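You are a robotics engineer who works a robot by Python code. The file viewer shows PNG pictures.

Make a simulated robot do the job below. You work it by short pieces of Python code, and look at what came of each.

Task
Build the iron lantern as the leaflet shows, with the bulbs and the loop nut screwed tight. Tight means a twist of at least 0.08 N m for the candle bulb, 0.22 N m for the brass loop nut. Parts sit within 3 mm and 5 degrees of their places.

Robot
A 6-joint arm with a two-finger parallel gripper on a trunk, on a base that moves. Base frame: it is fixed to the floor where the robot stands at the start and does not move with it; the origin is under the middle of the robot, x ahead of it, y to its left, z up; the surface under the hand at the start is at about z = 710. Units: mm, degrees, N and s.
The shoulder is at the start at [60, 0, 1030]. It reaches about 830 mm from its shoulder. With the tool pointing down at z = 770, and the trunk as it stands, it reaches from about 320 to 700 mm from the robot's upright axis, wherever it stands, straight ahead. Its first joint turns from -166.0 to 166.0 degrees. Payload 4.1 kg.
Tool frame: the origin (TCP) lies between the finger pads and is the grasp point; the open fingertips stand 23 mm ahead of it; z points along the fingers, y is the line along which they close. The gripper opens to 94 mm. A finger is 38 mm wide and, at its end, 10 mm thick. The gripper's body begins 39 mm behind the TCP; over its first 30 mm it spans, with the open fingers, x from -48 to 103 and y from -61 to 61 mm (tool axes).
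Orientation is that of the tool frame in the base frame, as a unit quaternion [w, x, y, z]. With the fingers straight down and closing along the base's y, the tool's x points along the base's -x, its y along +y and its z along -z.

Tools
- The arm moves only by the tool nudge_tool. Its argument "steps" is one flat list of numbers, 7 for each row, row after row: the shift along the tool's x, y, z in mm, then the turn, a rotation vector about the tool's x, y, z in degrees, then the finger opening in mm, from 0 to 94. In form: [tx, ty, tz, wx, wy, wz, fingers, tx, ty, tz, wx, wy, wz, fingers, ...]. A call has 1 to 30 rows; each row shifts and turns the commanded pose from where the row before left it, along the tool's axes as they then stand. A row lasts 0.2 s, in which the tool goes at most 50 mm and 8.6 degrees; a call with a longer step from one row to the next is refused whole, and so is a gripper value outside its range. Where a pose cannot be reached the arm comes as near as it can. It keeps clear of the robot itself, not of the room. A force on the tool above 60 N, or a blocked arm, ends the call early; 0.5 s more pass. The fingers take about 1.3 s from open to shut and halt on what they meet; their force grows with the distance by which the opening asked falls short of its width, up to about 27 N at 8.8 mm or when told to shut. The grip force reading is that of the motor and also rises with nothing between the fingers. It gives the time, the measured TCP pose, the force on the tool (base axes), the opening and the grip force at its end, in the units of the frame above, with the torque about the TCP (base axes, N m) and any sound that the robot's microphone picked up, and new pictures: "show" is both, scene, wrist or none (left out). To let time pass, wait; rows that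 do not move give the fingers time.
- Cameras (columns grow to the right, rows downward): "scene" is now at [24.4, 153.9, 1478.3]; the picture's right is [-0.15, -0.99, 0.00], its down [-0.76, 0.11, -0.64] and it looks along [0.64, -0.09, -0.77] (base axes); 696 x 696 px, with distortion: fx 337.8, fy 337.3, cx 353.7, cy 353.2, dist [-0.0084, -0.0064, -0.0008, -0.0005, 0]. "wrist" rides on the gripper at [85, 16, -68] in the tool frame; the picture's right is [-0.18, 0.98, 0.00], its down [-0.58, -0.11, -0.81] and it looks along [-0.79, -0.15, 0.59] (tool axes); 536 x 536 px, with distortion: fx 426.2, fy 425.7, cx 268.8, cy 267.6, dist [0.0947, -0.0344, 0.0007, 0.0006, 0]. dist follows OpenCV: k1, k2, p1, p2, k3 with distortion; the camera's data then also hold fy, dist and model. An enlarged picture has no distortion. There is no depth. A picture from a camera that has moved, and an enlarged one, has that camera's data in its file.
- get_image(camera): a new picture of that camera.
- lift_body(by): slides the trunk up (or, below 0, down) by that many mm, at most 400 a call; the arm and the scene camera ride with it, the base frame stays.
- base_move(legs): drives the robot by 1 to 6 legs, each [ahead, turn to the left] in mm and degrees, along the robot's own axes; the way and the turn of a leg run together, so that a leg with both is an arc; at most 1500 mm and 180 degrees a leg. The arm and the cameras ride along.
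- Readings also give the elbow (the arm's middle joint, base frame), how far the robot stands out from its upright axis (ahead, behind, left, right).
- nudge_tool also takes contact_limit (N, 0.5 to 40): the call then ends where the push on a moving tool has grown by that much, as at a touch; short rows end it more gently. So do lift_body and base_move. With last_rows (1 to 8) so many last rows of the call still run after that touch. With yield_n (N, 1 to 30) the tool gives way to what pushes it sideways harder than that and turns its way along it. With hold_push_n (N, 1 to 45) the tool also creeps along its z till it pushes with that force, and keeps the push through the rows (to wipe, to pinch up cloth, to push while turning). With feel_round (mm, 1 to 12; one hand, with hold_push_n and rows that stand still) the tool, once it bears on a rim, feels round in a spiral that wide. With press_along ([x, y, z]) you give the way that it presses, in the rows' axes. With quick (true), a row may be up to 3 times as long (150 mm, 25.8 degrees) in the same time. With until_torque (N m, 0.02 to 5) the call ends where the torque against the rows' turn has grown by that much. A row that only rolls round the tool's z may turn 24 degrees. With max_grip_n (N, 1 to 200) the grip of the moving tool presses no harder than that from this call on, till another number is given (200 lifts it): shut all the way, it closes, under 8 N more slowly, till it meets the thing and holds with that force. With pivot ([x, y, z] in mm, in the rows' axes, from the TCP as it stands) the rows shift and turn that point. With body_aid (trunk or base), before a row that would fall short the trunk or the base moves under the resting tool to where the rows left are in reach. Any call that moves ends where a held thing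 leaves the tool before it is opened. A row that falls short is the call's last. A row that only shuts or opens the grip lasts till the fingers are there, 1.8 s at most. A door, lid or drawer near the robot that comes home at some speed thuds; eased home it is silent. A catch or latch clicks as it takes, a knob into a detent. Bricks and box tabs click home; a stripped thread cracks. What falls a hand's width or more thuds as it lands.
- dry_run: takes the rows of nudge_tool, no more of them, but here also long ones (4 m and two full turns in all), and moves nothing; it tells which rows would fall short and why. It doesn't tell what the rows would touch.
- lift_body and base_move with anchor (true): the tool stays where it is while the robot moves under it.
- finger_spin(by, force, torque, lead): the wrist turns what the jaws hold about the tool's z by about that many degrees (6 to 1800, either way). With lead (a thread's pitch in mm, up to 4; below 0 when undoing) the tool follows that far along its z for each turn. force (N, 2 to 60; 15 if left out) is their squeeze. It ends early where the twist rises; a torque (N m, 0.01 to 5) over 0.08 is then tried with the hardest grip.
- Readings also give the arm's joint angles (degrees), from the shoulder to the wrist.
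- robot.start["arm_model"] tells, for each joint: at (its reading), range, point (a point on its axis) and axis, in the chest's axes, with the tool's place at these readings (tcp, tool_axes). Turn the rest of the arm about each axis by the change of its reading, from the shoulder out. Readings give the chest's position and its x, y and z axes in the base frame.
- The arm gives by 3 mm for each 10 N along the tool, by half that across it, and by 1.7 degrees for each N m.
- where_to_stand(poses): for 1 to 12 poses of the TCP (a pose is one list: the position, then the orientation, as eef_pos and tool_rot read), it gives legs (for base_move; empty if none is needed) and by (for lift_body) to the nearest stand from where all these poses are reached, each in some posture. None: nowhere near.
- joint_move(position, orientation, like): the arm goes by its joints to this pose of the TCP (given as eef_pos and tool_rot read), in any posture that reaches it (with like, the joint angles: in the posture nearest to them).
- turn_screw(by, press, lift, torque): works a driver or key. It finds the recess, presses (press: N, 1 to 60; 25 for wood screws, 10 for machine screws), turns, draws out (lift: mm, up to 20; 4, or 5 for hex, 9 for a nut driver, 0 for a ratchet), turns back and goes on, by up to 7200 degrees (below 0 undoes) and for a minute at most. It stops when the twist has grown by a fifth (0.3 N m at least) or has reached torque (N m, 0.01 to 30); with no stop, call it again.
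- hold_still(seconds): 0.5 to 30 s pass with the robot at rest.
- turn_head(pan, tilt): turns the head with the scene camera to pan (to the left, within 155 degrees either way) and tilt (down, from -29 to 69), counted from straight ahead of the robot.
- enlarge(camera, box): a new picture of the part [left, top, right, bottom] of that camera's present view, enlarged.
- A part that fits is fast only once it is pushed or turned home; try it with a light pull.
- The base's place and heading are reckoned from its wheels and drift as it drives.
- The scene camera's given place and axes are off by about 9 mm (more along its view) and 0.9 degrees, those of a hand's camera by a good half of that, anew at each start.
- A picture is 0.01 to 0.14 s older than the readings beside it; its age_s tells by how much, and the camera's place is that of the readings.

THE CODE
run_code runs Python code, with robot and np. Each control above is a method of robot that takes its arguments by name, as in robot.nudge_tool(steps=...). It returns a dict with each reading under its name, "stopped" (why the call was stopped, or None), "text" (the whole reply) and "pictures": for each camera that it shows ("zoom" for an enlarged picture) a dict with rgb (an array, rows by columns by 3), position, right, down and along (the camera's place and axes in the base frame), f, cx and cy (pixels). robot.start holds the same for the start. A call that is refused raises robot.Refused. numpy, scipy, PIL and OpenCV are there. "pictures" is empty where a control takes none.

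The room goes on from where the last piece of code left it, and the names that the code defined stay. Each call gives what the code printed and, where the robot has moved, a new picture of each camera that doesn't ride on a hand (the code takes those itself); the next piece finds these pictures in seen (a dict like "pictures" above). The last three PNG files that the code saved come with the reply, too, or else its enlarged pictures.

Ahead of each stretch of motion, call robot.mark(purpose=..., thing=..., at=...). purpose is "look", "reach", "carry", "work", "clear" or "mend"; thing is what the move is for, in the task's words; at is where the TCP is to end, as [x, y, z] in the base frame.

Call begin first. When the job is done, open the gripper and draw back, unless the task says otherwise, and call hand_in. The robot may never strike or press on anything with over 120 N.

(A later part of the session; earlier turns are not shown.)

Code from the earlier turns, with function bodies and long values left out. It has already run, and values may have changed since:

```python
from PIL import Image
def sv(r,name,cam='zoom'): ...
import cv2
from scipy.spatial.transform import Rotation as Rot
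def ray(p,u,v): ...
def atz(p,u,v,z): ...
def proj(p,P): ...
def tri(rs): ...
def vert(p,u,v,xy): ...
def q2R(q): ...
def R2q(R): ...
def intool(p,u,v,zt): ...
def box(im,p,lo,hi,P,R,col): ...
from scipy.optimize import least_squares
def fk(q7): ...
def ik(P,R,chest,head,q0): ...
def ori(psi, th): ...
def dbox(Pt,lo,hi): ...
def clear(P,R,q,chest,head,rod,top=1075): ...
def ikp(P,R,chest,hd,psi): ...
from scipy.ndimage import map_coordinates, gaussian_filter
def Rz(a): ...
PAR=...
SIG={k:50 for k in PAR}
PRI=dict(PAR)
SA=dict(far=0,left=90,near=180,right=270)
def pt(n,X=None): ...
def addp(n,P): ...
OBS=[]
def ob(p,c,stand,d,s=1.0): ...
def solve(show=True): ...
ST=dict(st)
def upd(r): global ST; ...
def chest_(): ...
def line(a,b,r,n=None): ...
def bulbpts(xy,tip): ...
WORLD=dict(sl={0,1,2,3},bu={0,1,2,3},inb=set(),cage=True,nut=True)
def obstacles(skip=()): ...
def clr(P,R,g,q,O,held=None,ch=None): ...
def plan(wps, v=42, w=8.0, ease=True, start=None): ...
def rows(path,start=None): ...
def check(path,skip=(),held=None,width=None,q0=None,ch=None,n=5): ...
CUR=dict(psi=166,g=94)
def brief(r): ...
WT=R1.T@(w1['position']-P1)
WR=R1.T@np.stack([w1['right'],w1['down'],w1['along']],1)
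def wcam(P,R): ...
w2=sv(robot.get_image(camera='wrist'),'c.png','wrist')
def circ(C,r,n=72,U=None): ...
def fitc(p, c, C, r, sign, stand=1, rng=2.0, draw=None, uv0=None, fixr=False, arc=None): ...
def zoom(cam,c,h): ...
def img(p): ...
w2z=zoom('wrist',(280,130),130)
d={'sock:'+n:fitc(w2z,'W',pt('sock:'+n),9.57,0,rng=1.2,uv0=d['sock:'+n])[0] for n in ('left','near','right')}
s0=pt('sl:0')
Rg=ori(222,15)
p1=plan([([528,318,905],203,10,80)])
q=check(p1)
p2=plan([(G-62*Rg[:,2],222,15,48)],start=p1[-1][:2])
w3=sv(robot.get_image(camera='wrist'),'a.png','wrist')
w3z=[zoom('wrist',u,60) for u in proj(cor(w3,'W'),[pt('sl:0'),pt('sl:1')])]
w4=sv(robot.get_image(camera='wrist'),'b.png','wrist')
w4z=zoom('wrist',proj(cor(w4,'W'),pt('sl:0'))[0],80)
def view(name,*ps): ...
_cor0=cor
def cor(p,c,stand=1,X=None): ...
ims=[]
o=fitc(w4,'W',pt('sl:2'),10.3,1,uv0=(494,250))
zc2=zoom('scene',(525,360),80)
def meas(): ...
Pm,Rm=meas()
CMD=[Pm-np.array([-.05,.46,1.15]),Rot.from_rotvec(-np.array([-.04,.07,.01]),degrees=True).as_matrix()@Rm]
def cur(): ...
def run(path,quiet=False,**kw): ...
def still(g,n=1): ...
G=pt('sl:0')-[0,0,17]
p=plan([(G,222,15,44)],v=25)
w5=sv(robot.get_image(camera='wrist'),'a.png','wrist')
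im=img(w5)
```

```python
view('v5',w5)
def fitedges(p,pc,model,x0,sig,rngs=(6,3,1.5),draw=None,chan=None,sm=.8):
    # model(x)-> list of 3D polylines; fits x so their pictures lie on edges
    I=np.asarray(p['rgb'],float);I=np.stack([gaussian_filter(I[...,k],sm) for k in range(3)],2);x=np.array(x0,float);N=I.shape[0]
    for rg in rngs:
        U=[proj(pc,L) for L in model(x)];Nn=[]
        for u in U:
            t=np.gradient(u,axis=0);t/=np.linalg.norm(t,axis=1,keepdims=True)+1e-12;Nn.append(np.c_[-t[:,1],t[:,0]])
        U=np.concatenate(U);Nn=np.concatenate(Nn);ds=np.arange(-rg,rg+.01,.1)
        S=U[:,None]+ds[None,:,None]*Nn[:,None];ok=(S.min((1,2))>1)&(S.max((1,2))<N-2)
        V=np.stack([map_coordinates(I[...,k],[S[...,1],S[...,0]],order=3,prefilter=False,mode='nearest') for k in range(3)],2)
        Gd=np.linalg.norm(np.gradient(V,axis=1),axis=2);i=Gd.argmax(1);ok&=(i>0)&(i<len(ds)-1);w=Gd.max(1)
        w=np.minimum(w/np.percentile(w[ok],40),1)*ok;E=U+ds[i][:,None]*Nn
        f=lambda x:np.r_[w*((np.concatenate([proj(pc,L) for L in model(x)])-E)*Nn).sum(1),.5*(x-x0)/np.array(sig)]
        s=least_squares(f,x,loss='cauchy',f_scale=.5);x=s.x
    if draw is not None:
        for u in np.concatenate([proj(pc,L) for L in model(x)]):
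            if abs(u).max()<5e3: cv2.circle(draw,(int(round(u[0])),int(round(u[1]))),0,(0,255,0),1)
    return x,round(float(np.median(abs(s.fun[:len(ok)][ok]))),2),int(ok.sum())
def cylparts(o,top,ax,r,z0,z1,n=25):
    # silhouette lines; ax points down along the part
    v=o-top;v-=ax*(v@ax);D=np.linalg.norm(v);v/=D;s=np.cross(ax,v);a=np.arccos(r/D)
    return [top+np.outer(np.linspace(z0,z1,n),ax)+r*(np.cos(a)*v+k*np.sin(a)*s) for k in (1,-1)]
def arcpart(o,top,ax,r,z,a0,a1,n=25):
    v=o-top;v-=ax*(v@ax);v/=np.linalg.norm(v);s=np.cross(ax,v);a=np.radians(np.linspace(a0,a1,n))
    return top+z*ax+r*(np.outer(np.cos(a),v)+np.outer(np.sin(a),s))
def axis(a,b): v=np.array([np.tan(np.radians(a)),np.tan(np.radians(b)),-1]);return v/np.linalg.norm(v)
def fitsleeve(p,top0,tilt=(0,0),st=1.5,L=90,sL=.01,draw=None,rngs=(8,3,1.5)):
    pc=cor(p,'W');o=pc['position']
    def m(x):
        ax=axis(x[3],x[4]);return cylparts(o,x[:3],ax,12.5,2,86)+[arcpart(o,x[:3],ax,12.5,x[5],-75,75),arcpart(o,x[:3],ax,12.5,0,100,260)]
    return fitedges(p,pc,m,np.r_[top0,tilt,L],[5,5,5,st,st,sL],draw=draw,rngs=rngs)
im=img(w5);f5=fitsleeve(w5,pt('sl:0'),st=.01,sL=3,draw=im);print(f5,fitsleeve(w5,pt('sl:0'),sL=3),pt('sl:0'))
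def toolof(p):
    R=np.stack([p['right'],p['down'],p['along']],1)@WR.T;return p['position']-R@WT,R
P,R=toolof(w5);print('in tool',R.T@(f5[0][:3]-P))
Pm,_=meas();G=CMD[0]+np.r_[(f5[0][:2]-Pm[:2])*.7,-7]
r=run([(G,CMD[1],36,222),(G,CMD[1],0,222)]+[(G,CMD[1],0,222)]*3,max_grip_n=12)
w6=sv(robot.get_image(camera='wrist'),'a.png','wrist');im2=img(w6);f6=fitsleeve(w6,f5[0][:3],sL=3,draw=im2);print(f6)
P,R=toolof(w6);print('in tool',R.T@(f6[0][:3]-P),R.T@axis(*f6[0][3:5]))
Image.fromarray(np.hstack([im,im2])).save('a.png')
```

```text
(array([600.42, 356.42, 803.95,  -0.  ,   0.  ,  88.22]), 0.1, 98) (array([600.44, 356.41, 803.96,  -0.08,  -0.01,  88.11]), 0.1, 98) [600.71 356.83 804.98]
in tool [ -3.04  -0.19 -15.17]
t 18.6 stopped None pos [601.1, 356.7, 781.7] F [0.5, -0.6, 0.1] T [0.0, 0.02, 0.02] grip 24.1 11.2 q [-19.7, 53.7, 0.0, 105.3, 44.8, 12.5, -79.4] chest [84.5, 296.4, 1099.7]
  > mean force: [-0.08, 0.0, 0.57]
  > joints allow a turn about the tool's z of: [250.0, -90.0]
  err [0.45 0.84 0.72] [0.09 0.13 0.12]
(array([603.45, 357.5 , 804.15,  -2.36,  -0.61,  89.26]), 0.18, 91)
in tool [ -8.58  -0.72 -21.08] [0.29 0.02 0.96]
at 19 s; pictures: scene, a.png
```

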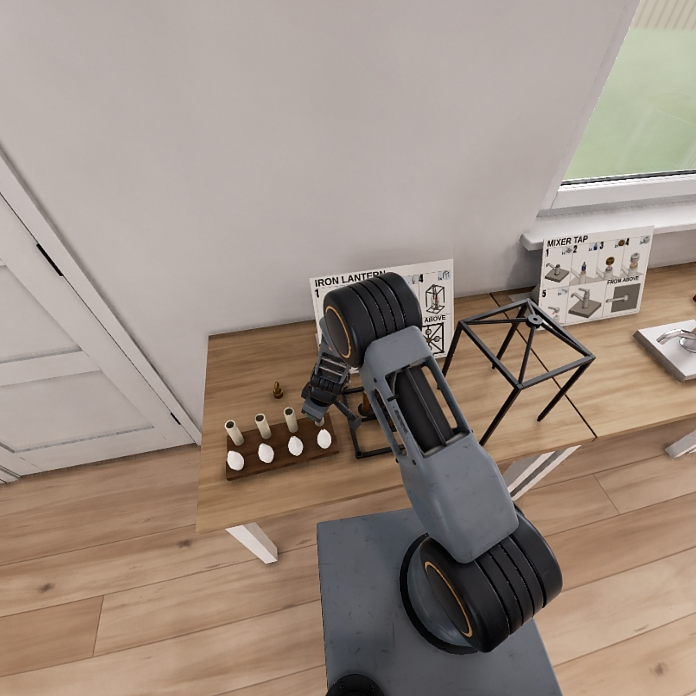

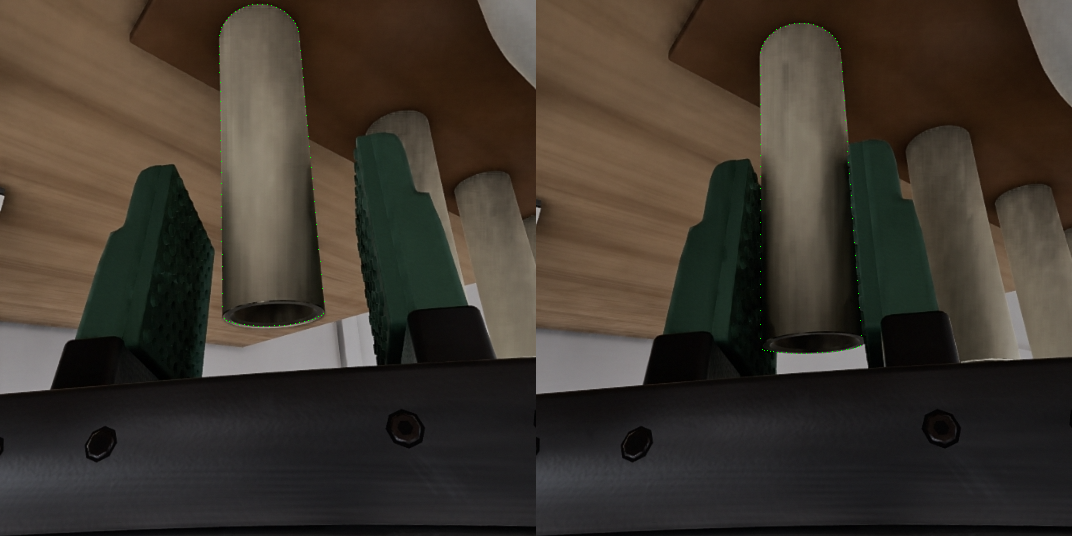

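```python
def fitsleeve(p,top0,tilt=(0,0),st=1.5,L=88.15,sL=.01,draw=None,rngs=(8,3,1.5),z0=46,sp=5):
    pc=cor(p,'W');o=pc['position']
    def m(x):
        ax=axis(x[3],x[4]);return cylparts(o,x[:3],ax,12.5,z0,86)+[arcpart(o,x[:3],ax,12.5,x[5],-75,75),arcpart(o,x[:3],ax,12.5,0,125,235)]
    return fitedges(p,pc,m,np.r_[top0,tilt,L],[sp,sp,sp,st,st,sL],draw=draw,rngs=rngs)
P,R=toolof(w6)
for s_ in (.01,1.5):
    f6=fitsleeve(w6,f5[0][:3],st=s_);print(f6,'in tool',R.T@(f6[0][:3]-P),R.T@axis(*f6[0][3:5]))
ob(w5,'W',1,{'sl:0':tuple(proj(cor(w5,'W'),f5[0][:3])[0])},.7)
a15=np.array([np.sin(np.radians(15)),0,np.cos(np.radians(15))])
HS=line(-15*a15,56*a15,13.5)
S=pt('sock:right');P=CMD[0]
p=plan([(P+[0,0,60],222,15,0),([570,325,925],226,15,0),([485,250,965],232,15,0),([480,150,965],242,15,0),(S+[-5,-2,92],250,15,0),(S+[0,0,78],250,15,0)]);check(p,skip=('sl:0',),held=HS,width=25,n=8)
```

```text
(array([599.25, 356.03, 804.48,  -0.  ,   0.  ,  88.15]), 0.1, 98) in tool [ -4.71   1.02 -22.44] [ 0.26 -0.    0.97]
(array([599.9 , 356.2 , 804.46,  -0.47,  -0.1 ,  88.15]), 0.09, 97) in tool [ -5.27   0.7  -22.27] [0.26 0.   0.97]
rows 13 ikerr 0.0 qmin [ -20.   13.  107.   21.   13. -114.] qmax [ 16.  51. 133.  41.  45. -63.] maxstep [7. 7. 9. 9. 4. 9.]
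[(('held', 'sock:right'), (4, 12)), (('cam', 'cage'), (6, 12)), (('bump', 'rod'), (14, 12)), (('body', 'rod'), (16, 8)), (('body', 'bu:0'), (20, 0)), (('wrist', 'rod'), (22, 12)), (('fing', 'sl:1'), (23, 0)), (('fing', 'rod'), (25, 12))]
at 19 s; pictures: none, as the robot has not moved
```

```python
p=plan([(P+[0,0,60],222,15,0),([570,325,925],224,15,0),([485,250,965],227,15,0),([478,150,962],231,15,0),(S+[-12,-6,90],234,15,0),(S+[0,0,77],234,15,0)]);check(p,skip=('sl:0',),held=HS,width=25,n=8)
d_=robot.dry_run(steps=rows(p))['text'];print(d_)
assert 'every row' in d_
robot.mark(purpose='carry',thing='first sleeve',at=list(S-[0,0,24]))
r=run(p);w7=sv(robot.get_image(camera='wrist'),'a.png','wrist')
S2=robot.get_image(camera='scene')['pictures']['scene']
z7=zoom('scene',proj(cor(S2,'S'),S+[0,0,50])[0],58);Image.fromarray(img(z7)).save('b.png')
```

```text
rows 13 ikerr 0.0 qmin [ -20.   13.  107.   24.   13. -103.] qmax [ 16.  51. 134.  41.  40. -63.] maxstep [7. 7. 8. 9. 3. 9.]
[(('held', 'sock:right'), (3, 12)), (('bump', 'rod'), (9, 12)), (('body', 'rod'), (19, 8)), (('cam', 'cage'), (19, 11)), (('body', 'bu:0'), (20, 0)), (('fing', 'rod'), (20, 12)), (('wrist', 'rod'), (21, 12)), (('fing', 'sl:1'), (23, 0))]
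every row is in reach
t 21.7 stopped None pos [542.9, 121.5, 939.6] F [0.7, -0.8, -0.8] T [0.02, 0.0, 0.0] grip 24.1 10.9 q [14.0, 29.6, 0.0, 112.2, 24.5, 38.6, -101.1] chest [84.6, 296.2, 1099.7]
  > joints allow a turn about the tool's z of: [270.0, -70.0]
  err [-0.3  -0.83  1.96] [ 0.17 -0.14  0.01]
at 22 s; pictures: scene, a.png, b.png
```

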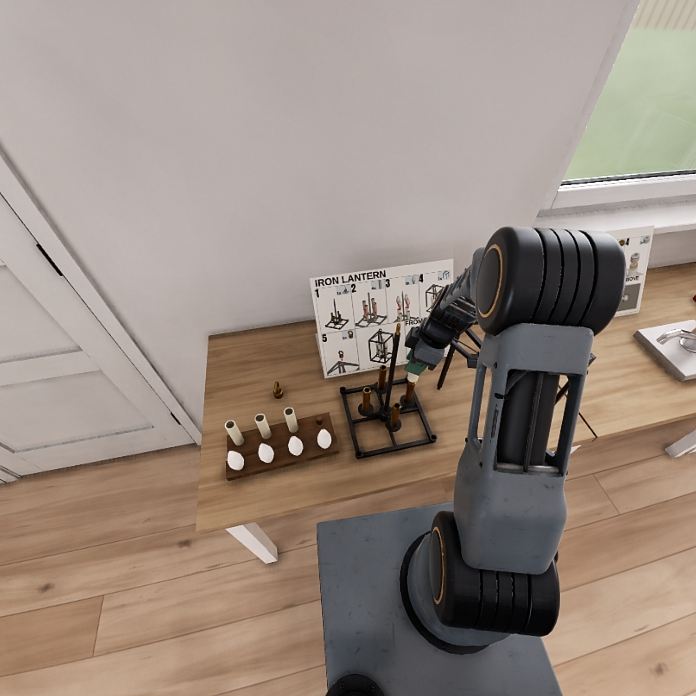

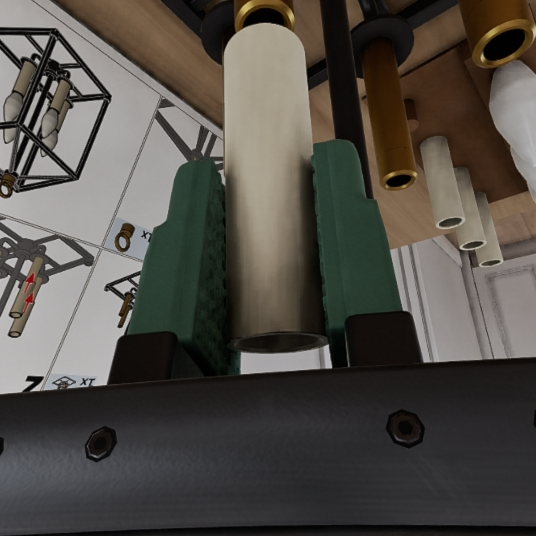

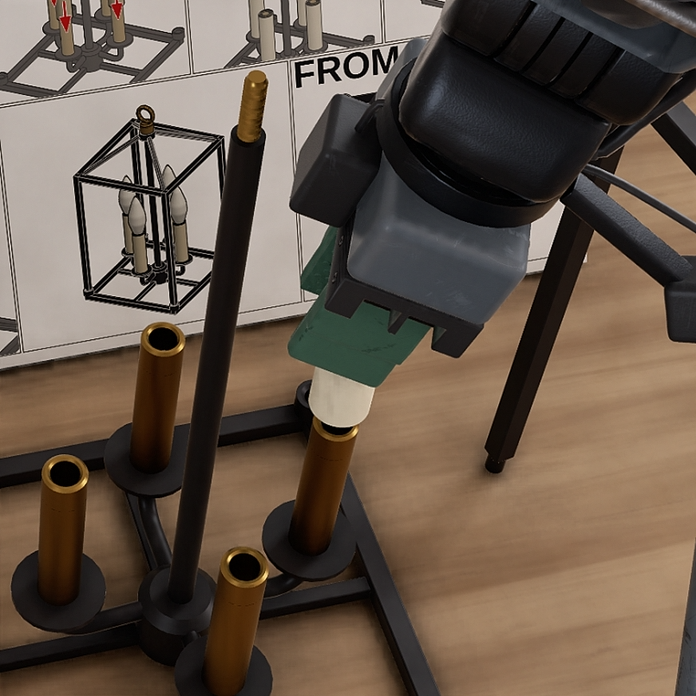

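```python
view('v7',w7)
RS=9.55
def fitsock(p,c,C,a0=-180,a1=175,sil=(2,25),draw=None,rngs=(6,3,1.5),r=None,free=False):
    pc=cor(p,c);o=pc['position'];ax=axis(0,0);r=r or RS
    def m(x):
        L=[arcpart(o,x[:3],ax,r,0,a0,a1,48)]
        return L+(cylparts(o,x[:3],ax,r,*sil,12) if sil else [])
    x,e,n=fitedges(p,pc,m,np.array(C,float),[5,5,5 if free else .01],draw=draw,rngs=rngs)
    return tuple(proj(pc,x)[0]),x,e,n
im=img(w7);d={}
for n,uv in (('near',(504,46)),('left',(399,180))):
    o=fitsock(w7,'W',atz(cor(w7,'W'),*uv,PAR['sz']),draw=im,rngs=(2.5,1.5));print(n,o,pt('sock:'+n));d['sock:'+n]=o[0]
for i,uv in ((1,(450,222)),(2,(473,244)),(3,(491,262))):
    o=fitsock(w7,'W',atz(cor(w7,'W'),*uv,PAR['slz']),100,260,r=12.5,sil=(1,10),draw=im,rngs=(2,1.5));print(i,o,pt(f'sl:{i}'));d[f'sl:{i}']=o[0]
o=fitsock(w7,'W',atz(cor(w7,'W'),264,20,PAR['sz']),-110,110,sil=None,draw=im,rngs=(4,2,1.5));print('right',o,S);d['sock:right']=o[0]
ob(w7,'W',1,d,.5)
im2=img(z7);d={}
for n in ('near','left','far'):
    o=fitsock(z7,'S',pt('sock:'+n),draw=im2,rngs=(2.5,1.5));print(n,o,pt('sock:'+n));d['sock:'+n]=o[0]
o=fitsock(z7,'S',S,-80,80,draw=im2,rngs=(2.5,1.5));d['sock:right']=o[0];print(o)
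view('s7',z7);ob(z7,'S',1,d,.6)
ob(zc2,'S',1,{'post:FL':(71,181),'post:NL':(320,461),'post:FR':(358,87),'post:NR':(641,335),'hub':(389.5,171.5),'foot:NR':(404,607),'foot:FR':(207,380)},1.5)
solve(False)
P,R=toolof(w7);t0=P+R@[-5,.7,-22.3]
for s_ in (.01,1.5):
    f7=fitsleeve(w7,t0,st=s_,draw=im);bot=f7[0][:3]+88.15*axis(*f7[0][3:5]);print(f7,'bottom',bot,'off',bot-pt('sock:right'))
pc=cor(z7,'S');ax=axis(0,0)
x,e,n=fitedges(z7,pc,lambda x:[arcpart(pc['position'],x,ax,12.5,0,-80,80)]+cylparts(pc['position'],x,ax,12.5,-15,-1,10),bot,[5,5,.01],draw=im2);print('scene bottom',x,e,x-pt('sock:right'))
print(tri([ray(pc,*proj(pc,x)[0]),ray(cor(w7,'W'),*proj(cor(w7,'W'),bot)[0])]),pt('sock:right'))
Image.fromarray(im).resize((1072,1072)).save('a.png');Image.fromarray(im2).save('b.png')
```

```text
near ((np.float64(503.17881283276233), np.float64(44.6417478259298)), array([492.97, 189.46, 860.64]), 0.11, 51) [495.24 189.17 860.64]
left ((np.float64(398.37413799433534), np.float64(179.99903919393688)), array([559.74, 237.64, 860.64]), 0.16, 66) [562.08 237.14 860.64]
1 ((np.float64(449.50178858962954), np.float64(220.23174109979692)), array([606.48, 423.28, 804.98]), 0.11, 68) [609.52 428.17 804.98]
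2 ((np.float64(471.9959363246943), np.float64(242.96162633851887)), array([615.4 , 494.04, 804.98]), 0.09, 63) [618.51 499.84 804.98]
3 ((np.float64(490.2572239419007), np.float64(261.293689973191)), array([624.44, 565.83, 804.98]), 0.09, 68) [627.41 571.48 804.98]
right ((np.float64(264.4376824513041), np.float64(26.084481702428718)), array([540.83, 122.83, 860.64]), 0.11, 30) [543.2  122.33 860.64]
near ((np.float64(244.12891039007098), np.float64(566.4711524227514)), array([495.14, 189.29, 860.64]), 0.1, 68) [495.24 189.17 860.64]
left ((np.float64(64.54810422570218), np.float64(473.3094555404829)), array([562.03, 237.37, 860.64]), 0.1, 70) [562.08 237.14 860.64]
far ((np.float64(162.39793339733146), np.float64(338.7703685641445)), array([609.91, 170.57, 860.64]), 0.13, 68) [610.05 170.3  860.64]
((np.float64(335.3385069234051), np.float64(422.19401857200126)), array([543.2 , 122.55, 860.64]), 0.09, 71)
bx=550.99±0.6 by=178.18±0.8 ba=-9.55±0.1 bh=100.32±0.3 bz=734.32±2.7 sr=58.13±0.2 sz=860.99±2.6 cz=770.18±2.7 rt=1075.07±2.7 gx=474.60±1.3 gy=-109.96±1.2 ga=0.70±0.2 gt=992.59±2.7 hz=1051.74±2.7 tz=713.08±2.8 slz=803.82±2.6 slb=718.00±50.0 buz=817.43±2.9 s0x=601.17±0.7 s0y=355.02±0.9 s1x=609.82±0.8 s1y=426.23±1.0 s2x=619.21±0.8 s2y=498.18±1.1 s3x=628.30±1.0 s3y=569.77±1.2 u0x=522.15±1.0 u0y=363.54±1.0 u1x=530.98±1.1 u1y=434.80±1.1 u2x=540.66±1.2 u2y=506.31±1.2 u3x=549.77±1.3 u3y=578.02±1.3 St0=-4.39±1.6 Sr0=0.16±0.1 St1=0.24±2.3 Sr1=0.20±0.1 St2=-0.39±2.5 Sr2=-0.10±0.1 Wt0=-2.74±0.8 Wr0=-0.26±0.1 Wt1=-2.57±2.4 Wr1=-0.06±0.1 Wt2=-1.50±1.3 Wr2=-0.08±0.1 ox=-2.00±0.7 oy=-0.75±0.8 oa=0.61±0.1
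(array([541.89, 120.39, 962.63,  -0.  ,   0.  ,  88.15]), 0.1, 97) bottom [541.89 120.39 874.48] off [ 0.55 -0.46 13.49]
(array([542.35, 120.45, 962.62,  -0.34,  -0.03,  88.15]), 0.11, 96) bottom [541.83 120.4  874.47] off [ 0.49 -0.45 13.48]
scene bottom [541.98 121.05 874.47] 0.09 [ 0.63  0.19 13.48]
(array([542.22, 120.77, 873.95]), [np.float64(0.02202882043793486), np.float64(0.02202882043778381)]) [541.34 120.85 860.99]
at 22 s; pictures: a.png, b.png
```

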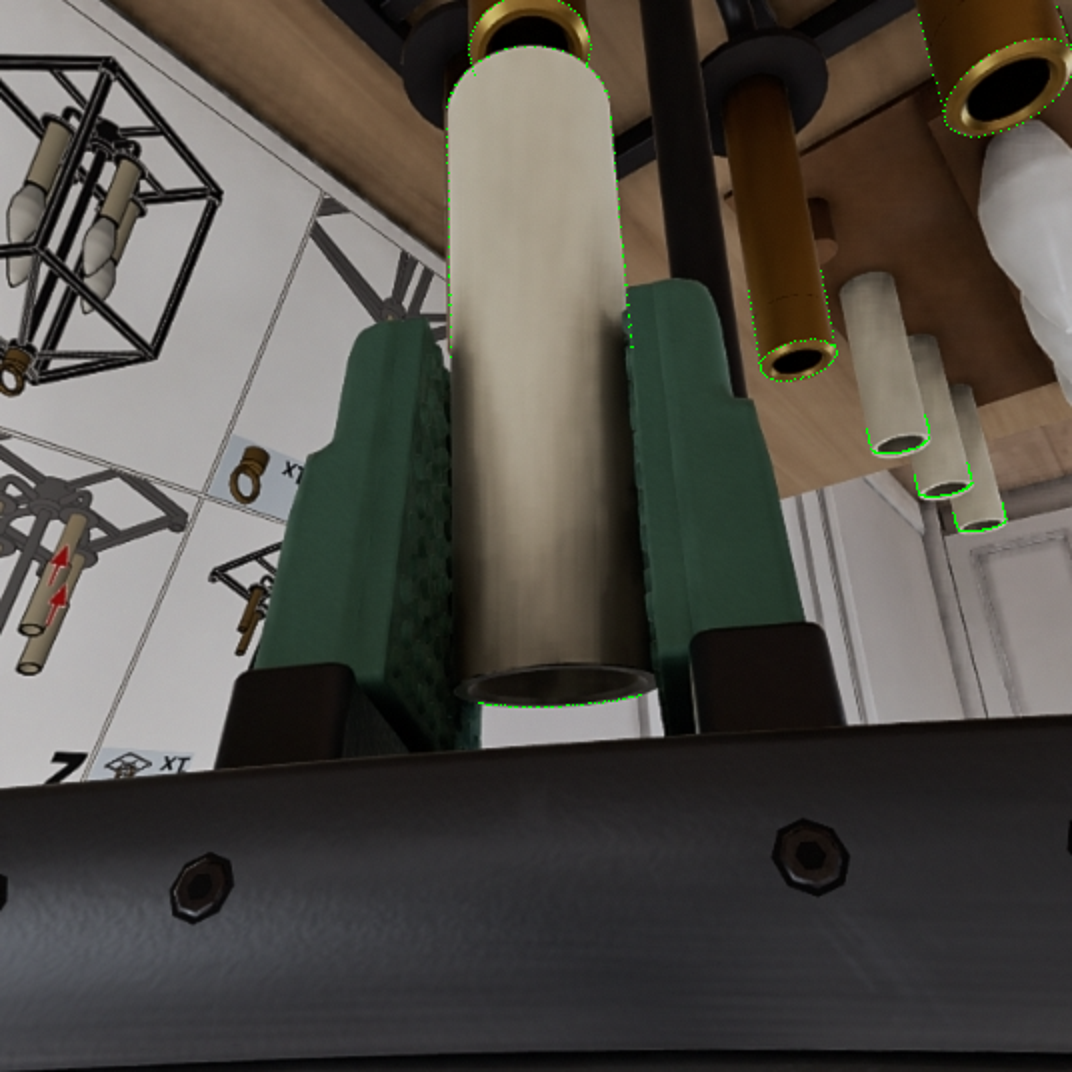

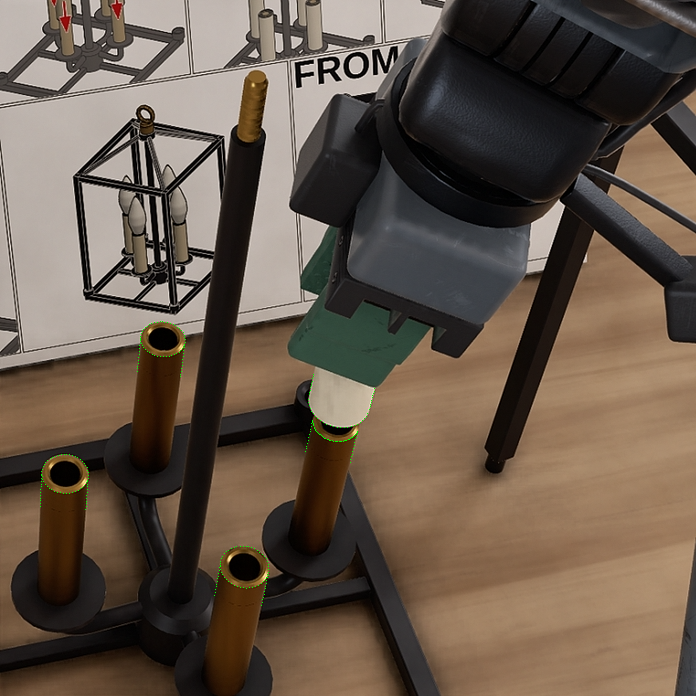

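```python
def lin(targets,g,step=5):
    P,R=cur();o=[]
    for T in targets:
        T=np.array(T,float);n=max(1,int(np.ceil(np.linalg.norm(T-P)/step)))
        o+=[(P+(T-P)*(i+1)/n,R,g,CUR['psi']) for i in range(n)];P=T
    return o
P=CMD[0]+[-.7,.2,0]
p=lin([P-[0,0,5],P-[0,0,102]],0);check(p[::5],skip=('sl:0',),width=25)
r=run(p,contact_limit=4)
w8=sv(robot.get_image(camera='wrist'),'a.png','wrist')
z8=zoom('scene',proj(cor(S2,'S'),S+[0,0,-10])[0],58);Image.fromarray(img(z8)).save('b.png')
```

```text
rows 5 ikerr 0.0 qmin [  14.   30.  110.   25.   28. -112.] qmax [  14.   44.  112.   34.   38. -101.] maxstep [0. 4. 1. 3. 3. 3.]
[(('fing', 'sock:right'), (-1, 3)), (('bump', 'rod'), (7, 0)), (('body', 'sock:right'), (14, 4)), (('bump', 'sock:right'), (14, 4)), (('fing', 'rod'), (18, 0))]
t 26.9 stopped stopped in row 22: the force on the tool changed by as much as was asked; the commanded pose now lies on the row's line, as far along as the tool got pos [541.7, 122.7, 838.1] F [-0.4, -0.9, 1.1] T [-0.01, 0.0, -0.01] grip 24.1 10.5 q [14.0, 44.3, 0.0, 110.2, 34.2, 27.5, -112.5] chest [84.5, 296.3, 1099.7]
  > joints allow a turn about the tool's z of: [280.0, -60.0]
  > stopped in row 22: the force on the tool changed by as much as was asked; the commanded pose now lies on the row's line, as far along as the tool got
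  err [-0.8   0.17  2.46] [ 0.12 -0.02 -0.14]
at 27 s; pictures: scene, a.png, b.png
```

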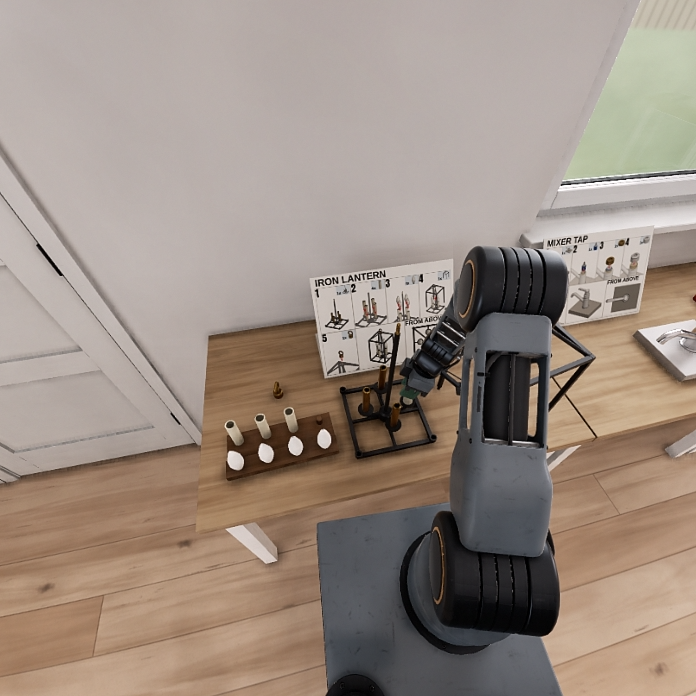

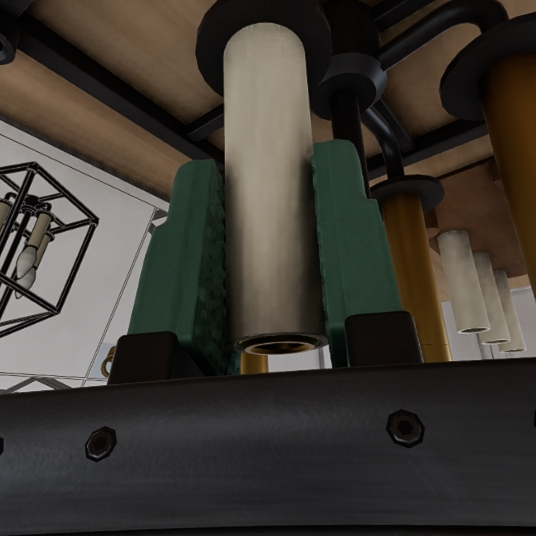

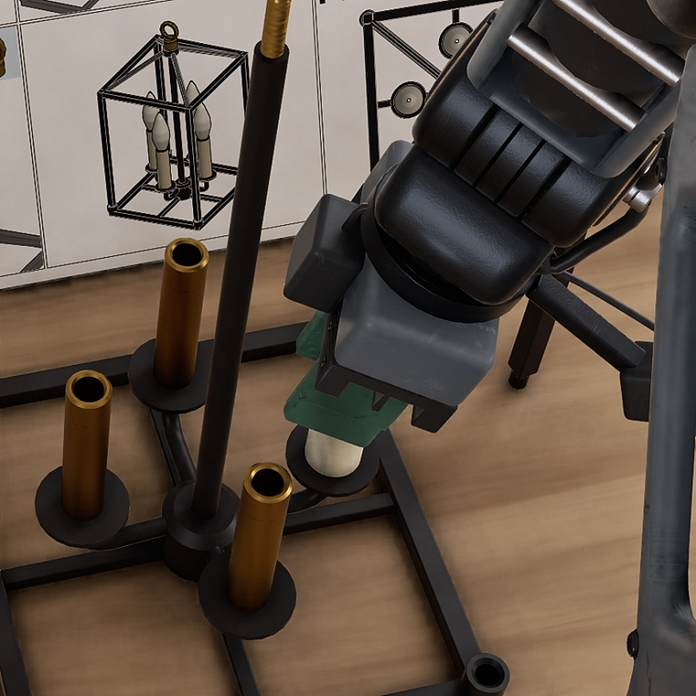

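```python
Sf=pt('sock:far');O=obstacles(('sock:far','sl:0'));ch,hd=chest_()
for dz in (0,50):
  for th in (15,20,25,30):
    out=[]
    for psi in (10,25,40,55,70):
        m={}
        for z in (838,940):
            P=np.r_[Sf[:2],z];R=ori(psi,th);q,e=ikp(P,R,ch+[0,0,dz],hd,psi)
            for k,v in clr(P,R,40,q,O,ch=(ch+[0,0,dz],hd)).items(): m[k]=min(v,m.get(k,1e9))
        k=min(m,key=m.get);out.append((psi,k[0],k[1],round(m[k]),round(m[('fore','rod')])))
    print(dz,th,out)
```

```text
0 15 [(10, 'fore', 'rod', -4, -4), (25, 'fore', 'rod', -4, -4), (40, 'fore', 'rod', -4, -4), (55, 'fore', 'rod', -4, -4), (70, 'fore', 'rod', -4, -4)]
0 20 [(10, 'fore', 'rod', -4, -4), (25, 'fore', 'rod', -4, -4), (40, 'fore', 'rod', -4, -4), (55, 'fore', 'rod', -4, -4), (70, 'fore', 'rod', -4, -4)]
0 25 [(10, 'fore', 'rod', -4, -4), (25, 'fore', 'rod', -3, -3), (40, 'fore', 'rod', 1, 1), (55, 'fore', 'rod', 4, 4), (70, 'body', 'rod', 3, 4)]
0 30 [(10, 'fore', 'rod', -4, -4), (25, 'fore', 'rod', 0, 0), (40, 'fore', 'rod', 6, 6), (55, 'fore', 'rod', 12, 12), (70, 'body', 'rod', 4, 15)]
50 15 [(10, 'fore', 'rod', -4, -4), (25, 'fore', 'rod', -4, -4), (40, 'fore', 'rod', -4, -4), (55, 'fore', 'rod', -4, -4), (70, 'fore', 'rod', -4, -4)]
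50 20 [(10, 'fore', 'rod', -1, -1), (25, 'fore', 'rod', 1, 1), (40, 'fore', 'rod', 2, 2), (55, 'fore', 'rod', 2, 2), (70, 'fore', 'rod', 1, 1)]
50 25 [(10, 'fore', 'rod', 2, 2), (25, 'fore', 'rod', 5, 5), (40, 'fing', 'rod', 8, 8), (55, 'body', 'rod', 10, 11), (70, 'body', 'rod', 3, 12)]
50 30 [(10, 'fore', 'rod', 2, 2), (25, 'fore', 'rod', 8, 8), (40, 'fing', 'rod', 7, 14), (55, 'fing', 'rod', 12, 19), (70, 'body', 'rod', 4, 22)]
at 27 s; pictures: none, as the robot has not moved
```

```python
def run(path,quiet=False,k=.4,**kw):
    P0_,R0_=cur()
    r=upd(robot.nudge_tool(steps=rows(path),**kw));P,R=meas();T=path[-1]
    if r['stopped']:
        import re
        m=re.search(r'row (\d+)',r['stopped']);i=min(int(m.group(1))-1,len(path)-1) if m else len(path)-1
        full=[(P0_,R0_,CUR['g'],CUR['psi'])]+list(path[:i+1]);best=None
        for a,b in zip(full[:-1],full[1:]):
            dv=Rot.from_matrix(a[1].T@b[1]).as_rotvec()
            for t in np.linspace(0,1,41):
                pp=a[0]+(b[0]-a[0])*t;rr=a[1]@Rot.from_rotvec(dv*t).as_matrix()
                e=np.linalg.norm(pp-P)**2+(3*np.linalg.norm(Rot.from_matrix(rr.T@R).as_rotvec(degrees=True)))**2
                if best is None or e<=best[0]: best=(e,(pp,rr,path[i][2],a[3]+(b[3]-a[3])*t))
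        T=best[1]
        if best[0]>9: k=1
    CUR['g']=T[2];CUR['psi']=T[3];e=P-T[0];er=Rot.from_matrix(R@T[1].T).as_rotvec()
    CMD[:]=[T[0]+k*e,Rot.from_rotvec(k*er).as_matrix()@T[1]]
    if not quiet or r['stopped']:
        brief(r);print('  err',e,np.degrees(er))
    return r
def dry(p):
    t=robot.dry_run(steps=rows(p))['text']
    assert 'every row is in reach' in t,t
    if t.strip()!='every row is in reach': print(t)
CMD[:]=[np.array([542.0,122.2,837.9]),ori(234,15)]
WORLD['sl']={1,2,3}
P=CMD[0];G=pt('sl:3')-[0,0,3];Rg=ori(145,30)
p=[(P,CMD[1],38,234)]+plan([(P+[-3,-4,50],234,15,40),([485,140,925],212,8,44),([480,270,935],176,3,46),([540,450,900],152,16,46),(G-60*Rg[:,2]+[0,-8,5],145,29,46),(G,145,30,44)])
check(p,n=8);dry(p)
```

```text
rows 21 ikerr 0.0 qmin [ -55.   18.   77.  -49.   22. -112.] qmax [ 15.  65. 132.  34.  42. 113.] maxstep [ 7.  8. 10. 10.  5. 19.]
[(('fing', 'sock:right'), (-5, 1)), (('bump', 'rod'), (8, 0)), (('fing', 'sl:3'), (8, 19)), (('body', 'sock:right'), (12, 0)), (('bump', 'sock:right'), (12, 0)), (('fing', 'sl:2'), (15, 20)), (('fing', 'rod'), (19, 0)), (('wrist', 'rod'), (19, 0))]
at 27 s; pictures: scene
```

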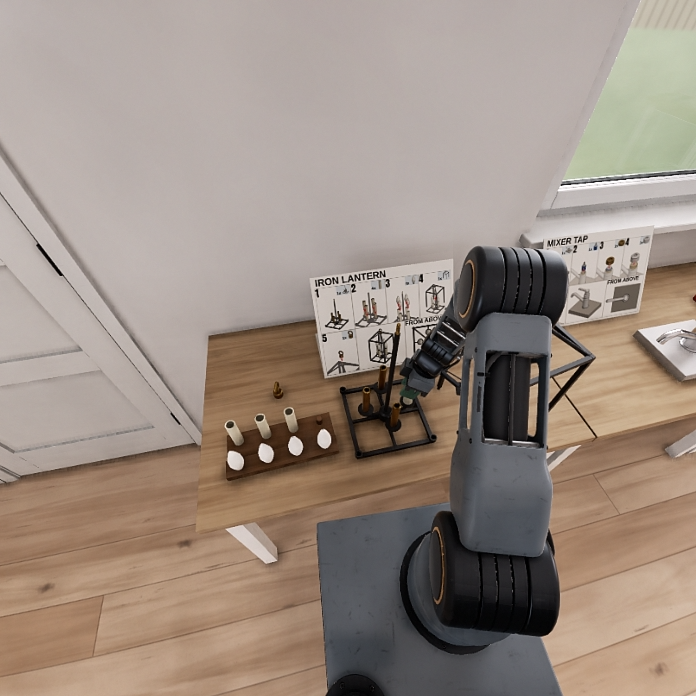

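```python
robot.mark(purpose='clear',thing='first sleeve',at=list(P+[-3,-4,50]))
r=run(still(38),quiet=True);print(r['grip_width'])
p=plan([(P+[-3,-4,50],234,15,40),([485,140,925],212,8,44),([480,270,935],176,3,46),([540,450,900],152,16,46),(G-60*Rg[:,2]+[0,-8,5],145,29,46),(G,145,30,46)])
check(p,n=4)
robot.mark(purpose='reach',thing='second sleeve',at=list(G))
r=run(p);w9=sv(robot.get_image(camera='wrist'),'a.png','wrist');view('v9',w9)
im=img(w9);f9=fitsleeve(w9,pt('sl:3'),st=.01,z0=2,draw=im);print(f9,pt('sl:3'))
P,R=toolof(w9);print('in tool',R.T@(f9[0][:3]-P));Image.fromarray(im).save('a.png')
```

```text
38.1
rows 20 ikerr 0.0 qmin [ -55.   18.   77.  -49.   22. -110.] qmax [ 15.  65. 132.  32.  42. 113.] maxstep [ 7.  8. 10. 10.  5. 19.]
[(('fing', 'sock:right'), (6, 0)), (('fing', 'sl:3'), (9, 18)), (('bump', 'rod'), (10, 0)), (('fing', 'sl:2'), (14, 19))]
t 32.0 stopped None pos [629.5, 571.7, 800.1] F [-0.2, -0.3, 0.0] T [-0.01, -0.01, 0.03] grip 45.2 0.1 q [-53.1, 65.5, 0.0, 76.1, -48.0, 40.4, 112.3] chest [84.6, 296.5, 1099.7]
  > joints allow a turn about the tool's z of: [60.0, -280.0]
  err [ 1.2   1.93 -0.72] [-0.05  0.22 -0.11]
(array([630.37, 565.54, 802.46,   0.  ,   0.  ,  88.15]), 0.21, 63) [628.3  569.77 803.82]
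in tool [-4.93 -2.69 -0.21]
at 32 s; pictures: scene, a.png
```

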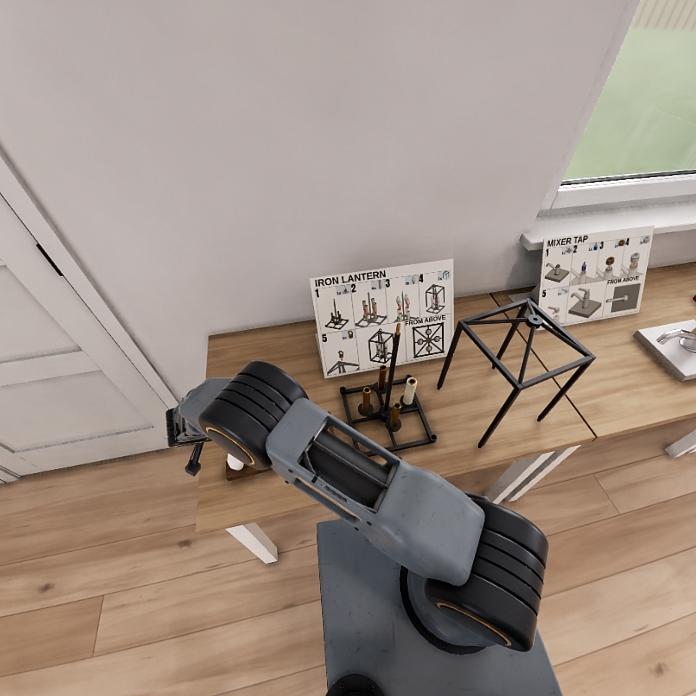

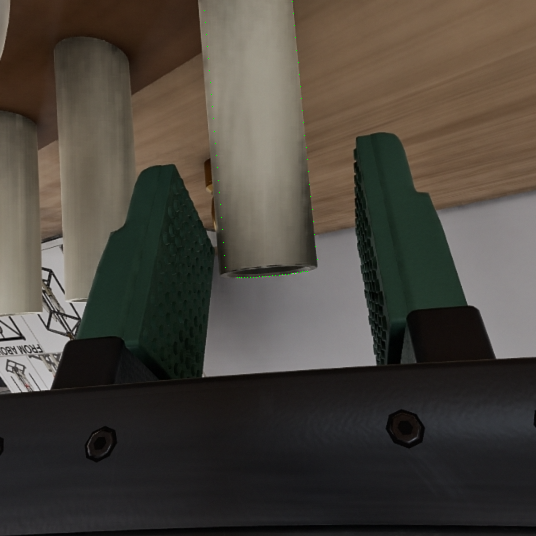

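```python
w9z=zoom('wrist',(262,190),100);w9z['vid']='v9'
im=img(w9);f9=fitsleeve(w9,P+R@[-1,-2.8,-1.5],st=.01,z0=25,draw=im,rngs=(3,2,1.5));print(f9,pt('sl:3'))
print('in tool',R.T@(f9[0][:3]-P))
im2=img(w9z);f=fitsleeve(w9z,f9[0][:3],st=.01,z0=1,draw=im2,rngs=(3,2));print(f)
Image.fromarray(np.hstack([im,im2])).save('a.png')
```

```text
(array([624.29, 570.23, 802.23,   0.  ,   0.  ,  88.15]), 0.12, 59) [628.3  569.77 803.82]
in tool [ 1.83 -2.35 -3.83]
(array([624.46, 570.03, 802.3 ,   0.  ,   0.  ,  88.15]), 0.35, 50)
at 32 s; pictures: a.png
```

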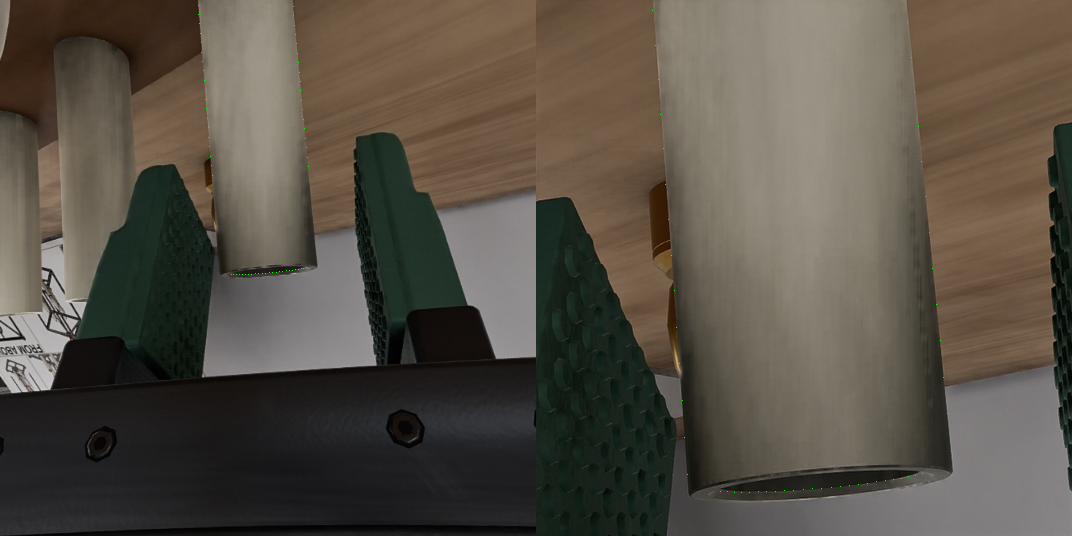

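```python
OBS3=[];OBSY=[]
def camxyz(p,c,Pw,X=None):
    q=cor(p,c,1,X);return np.stack([q['right'],q['down'],q['along']])@(np.array(Pw)-q['position'])
def ob3(p,n,Pw,s=(.15,.2,.5)): OBS3.append((p,n,camxyz(p,'W',Pw),np.array(s)))
def cam2tool(c,X=None):
    X=X or PAR
    return WT+WR@[X[f'Wt{i}'] for i in range(3)]+WR@Rot.from_rotvec(np.radians([X[f'Wr{i}'] for i in range(3)])).as_matrix()@c
def solve(show=True,last=0):
    ks=list(PAR)
    def f(x,det=False):
        X=dict(zip(ks,x));o=[]
        for j,(p,c,stand,d,s) in enumerate(OBS):
            e=proj(cor(p,c,stand,X),[pt(n,X) for n in d])-np.array(list(d.values()))
            if det and (not last or j>=len(OBS)-last): print(c,stand,{n:tuple(v.round(1).tolist()) for n,v in zip(d,e)})
            o.append(e.ravel()/s)
        for p,n,c,s in OBS3:
            e=camxyz(p,'W',pt(n,X),X)-c;o.append(e/s)
            if det: print('3d',n,e)
        for c in OBSY:
            o.append([cam2tool(c,X)[1]/.2])
            if det: print('y',cam2tool(c,X))
        return np.concatenate(o+[[(X[k]-PRI[k])/SIG[k] for k in ks]])
    s=least_squares(f,[PAR[k] for k in ks],loss='soft_l1',f_scale=2,max_nfev=15)
    PAR.update(zip(ks,map(float,s.x)));sd=np.sqrt(np.diag(np.linalg.inv(s.jac.T@s.jac)))
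    if show:
        f(s.x,True)
        for v in sorted({k.split('_')[0] for k in ks if k.endswith('_t0')}): print(v,np.array([PAR[f'{v}_{a}{i}'] for a in 'tr' for i in range(3)]))
    print(' '.join(f'{k}={PAR[k]:.2f}±{e:.1f}' for k,e in zip(ks,sd) if '_' not in k))
ob3(w9,'sl:3',f9[0][:3]+[0,0,.55])
f=fitsleeve(w5,pt('sl:0'),st=.01,z0=2);ob3(w5,'sl:0',f[0][:3]);print(f)
OBSY.append(camxyz(w7,'W',f7[0][:3]+22*axis(*f7[0][3:5])))
for k in SIG:
    if k[0]=='v' and '_t' in k: SIG[k]=.6
    if k[0]=='v' and '_r' in k: SIG[k]=.12
solve(last=4)
```

```text
(array([600.31, 354.46, 804.07,  -0.  ,   0.  ,  88.15]), 0.11, 99)
W 1 {'sl:0': (0.1, 0.1)}
W 1 {'sock:near': (0.1, 0.1), 'sock:left': (-0.2, -0.3), 'sl:1': (0.1, 0.3), 'sl:2': (-0.0, 0.2), 'sl:3': (0.0, -0.2), 'sock:right': (-0.1, 0.1)}
S 1 {'sock:near': (-0.1, 0.0), 'sock:left': (0.1, 0.0), 'sock:far': (0.0, -0.1), 'sock:right': (0.0, 0.1)}
S 1 {'post:FL': (0.5, 0.3), 'post:NL': (2.3, 0.1), 'post:FR': (2.4, 0.4), 'post:NR': (-0.2, -3.1), 'hub': (1.2, -0.1), 'foot:NR': (-0.0, 0.2), 'foot:FR': (-0.2, 1.1)}
3d sl:3 [0.02 0.06 0.06]
3d sl:0 [-0.01 -0.    0.02]
y [1.17 0.02 1.23]
s7 [-0.   -0.02  0.01 -0.01 -0.   -0.01]
v2 [-0.2   0.13 -0.12 -0.01  0.01  0.01]
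v3 [ 0.08 -0.44 -0.23 -0.07 -0.01 -0.02]
v4 [-0.5  -0.1  -0.66 -0.06  0.07  0.05]
v5 [-0.05  0.18  0.12  0.01 -0.01  0.01]
v7 [ 0.34 -0.01  0.34  0.08 -0.04 -0.03]
v9 [ 0.33  0.12  0.68 -0.03 -0.04  0.02]
bx=550.93±0.7 by=179.30±0.4 ba=-9.33±0.1 bh=100.03±0.2 bz=732.62±2.2 sr=57.97±0.1 sz=859.06±2.2 cz=768.44±2.2 rt=1072.55±2.3 gx=475.82±1.3 gy=-108.36±0.7 ga=0.92±0.2 gt=990.30±2.2 hz=1049.48±2.2 tz=711.46±2.4 slz=801.77±2.1 slb=718.00±50.0 buz=815.42±2.4 s0x=600.59±0.6 s0y=355.92±0.4 s1x=608.80±0.7 s1y=426.93±0.7 s2x=617.89±0.7 s2y=498.54±0.7 s3x=626.55±0.8 s3y=570.04±0.6 u0x=521.57±1.0 u0y=364.04±0.7 u1x=530.12±1.1 u1y=435.15±0.7 u2x=539.51±1.1 u2y=506.51±0.8 u3x=548.33±1.2 u3y=578.07±0.9 St0=-3.41±1.4 Sr0=0.15±0.1 St1=2.05±2.0 Sr1=0.06±0.1 St2=2.84±2.0 Sr2=-0.26±0.1 Wt0=-2.21±0.3 Wr0=-0.20±0.1 Wt1=-4.18±2.1 Wr1=0.13±0.1 Wt2=0.24±0.9 Wr2=-0.19±0.1 ox=-0.78±0.6 oy=-0.43±0.7 oa=0.61±0.1
at 32 s; pictures: none, as the robot has not moved
```

```python
def toolc(p):
    # tool pose in the same (corrected) frame as this picture's fit
    P,R=toolof(p);q0=_cor0(p,'W');q=cor(p,'W')
    A=np.stack([q[k] for k in ('right','down','along')],1)@np.stack([q0[k] for k in ('right','down','along')])
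    return q['position']+A@(P-q0['position']),A@R
Pt,Rt=toolc(w9);dv=pt('sl:3')-[0,0,3]-Pt;print('shift',dv)
G=CMD[0]+dv;Rg=ori(145,30)
r=run([(G,Rg,40,145),(G,Rg,0,145)]+[(G,Rg,0,145)]*2,max_grip_n=14)
w10=sv(robot.get_image(camera='wrist'),'a.png','wrist')
assert 22<r['grip_width']<26
WORLD['sl']={1,2}
Sf=pt('sock:far');a30=np.array([.5,0,.866]);HS30=line(4*a30,76*a30,13.5);P=CMD[0]
p=plan([(P+[0,0,22],145,30,0),(P+[0,0,55],145,30,0),([628,510,915],122,30,0),([624,300,962],72,30,0),(Sf+[4,20,101],54,30,0),(Sf+[0,0,95],52,30,0)]);check(p,held=HS30,width=25,n=8);dry(p)
check(plan([(Sf+[0,0,-3],52,30,0)],start=p[-1][:2]),skip=('sock:far',),width=38,q0=ikp(*p[-1][:2],*chest_(),52)[0]) if 0 else None
im=img(w10);f10=fitsleeve(w10,pt('sl:3'),st=1.5,z0=40,draw=im,rngs=(4,2,1.5));print(f10);Image.fromarray(im).save('a.png')
```

```text
shift [-2.31 -0.25 -1.81]
t 33.9 stopped None pos [626.5, 568.7, 799.7] F [-1.3, 1.0, 0.1] T [0.03, -0.02, 0.03] grip 23.9 13.5 q [-53.3, 65.3, 0.0, 77.0, -48.6, 40.0, 113.2] chest [84.5, 296.5, 1099.7]
  > mean force: [0.31, -0.13, 0.76]
  > joints allow a turn about the tool's z of: [60.0, -280.0]
  err [ 0.03 -1.6   0.98] [-0.11  0.13  0.  ]
rows 15 ikerr 0.0 qmin [-53.  43.  79. -48.  41. 109.] qmax [ -9.  62.  88. -26.  70. 137.] maxstep [5. 6. 3. 3. 5. 3.]
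[(('held', 'sock:far'), (2, 14)), (('fing', 'rod'), (16, 13)), (('body', 'rod'), (17, 14)), (('bump', 'rod'), (20, 14)), (('held', 'sl:2'), (21, 3)), (('fing', 'sl:2'), (27, 0)), (('body', 'bu:3'), (32, 0)), (('cam', 'bu:3'), (38, 0))]
(array([626.32, 569.7 , 802.83,  -0.24,  -0.08,  88.15]), 0.1, 62)
at 34 s; pictures: scene, a.png
```

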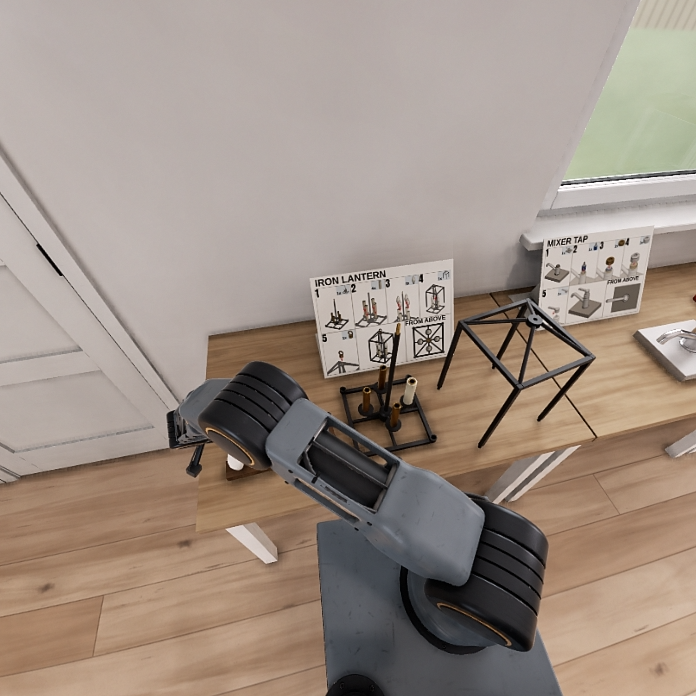

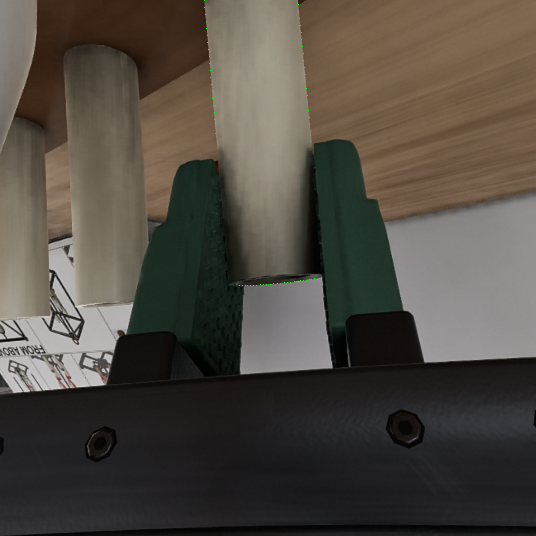

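```python
robot.mark(purpose='carry',thing='second sleeve',at=list(Sf-[0,0,4]))
r=run(p);w11=sv(robot.get_image(camera='wrist'),'a.png','wrist');view('v11',w11)
z11=zoom('scene',proj(cor(S2,'S'),Sf+[0,0,90])[0],58);Image.fromarray(img(z11)).save('b.png')
im=img(w11);pc=cor(w11,'W')
for n in SA:
    for u in proj(pc,circ(pt('sock:'+n),RS)): cv2.circle(im,tuple(map(int,u.round())),0,(0,255,0),1)
Image.fromarray(im).resize((1072,1072)).save('a.png')
```

```text
t 37.3 stopped None pos [609.4, 168.4, 953.1] F [0.3, -0.8, 0.1] T [-0.01, 0.01, -0.01] grip 23.9 13.2 q [-9.1, 44.1, 0.0, 86.5, -26.8, 69.2, 137.3] chest [84.6, 296.3, 1099.7]
  > joints allow a turn about the tool's z of: [30.0, -310.0]
  err [ 1.27 -1.5  -0.96] [-0.24 -0.03  0.28]
at 37 s; pictures: scene, b.png, a.png
```

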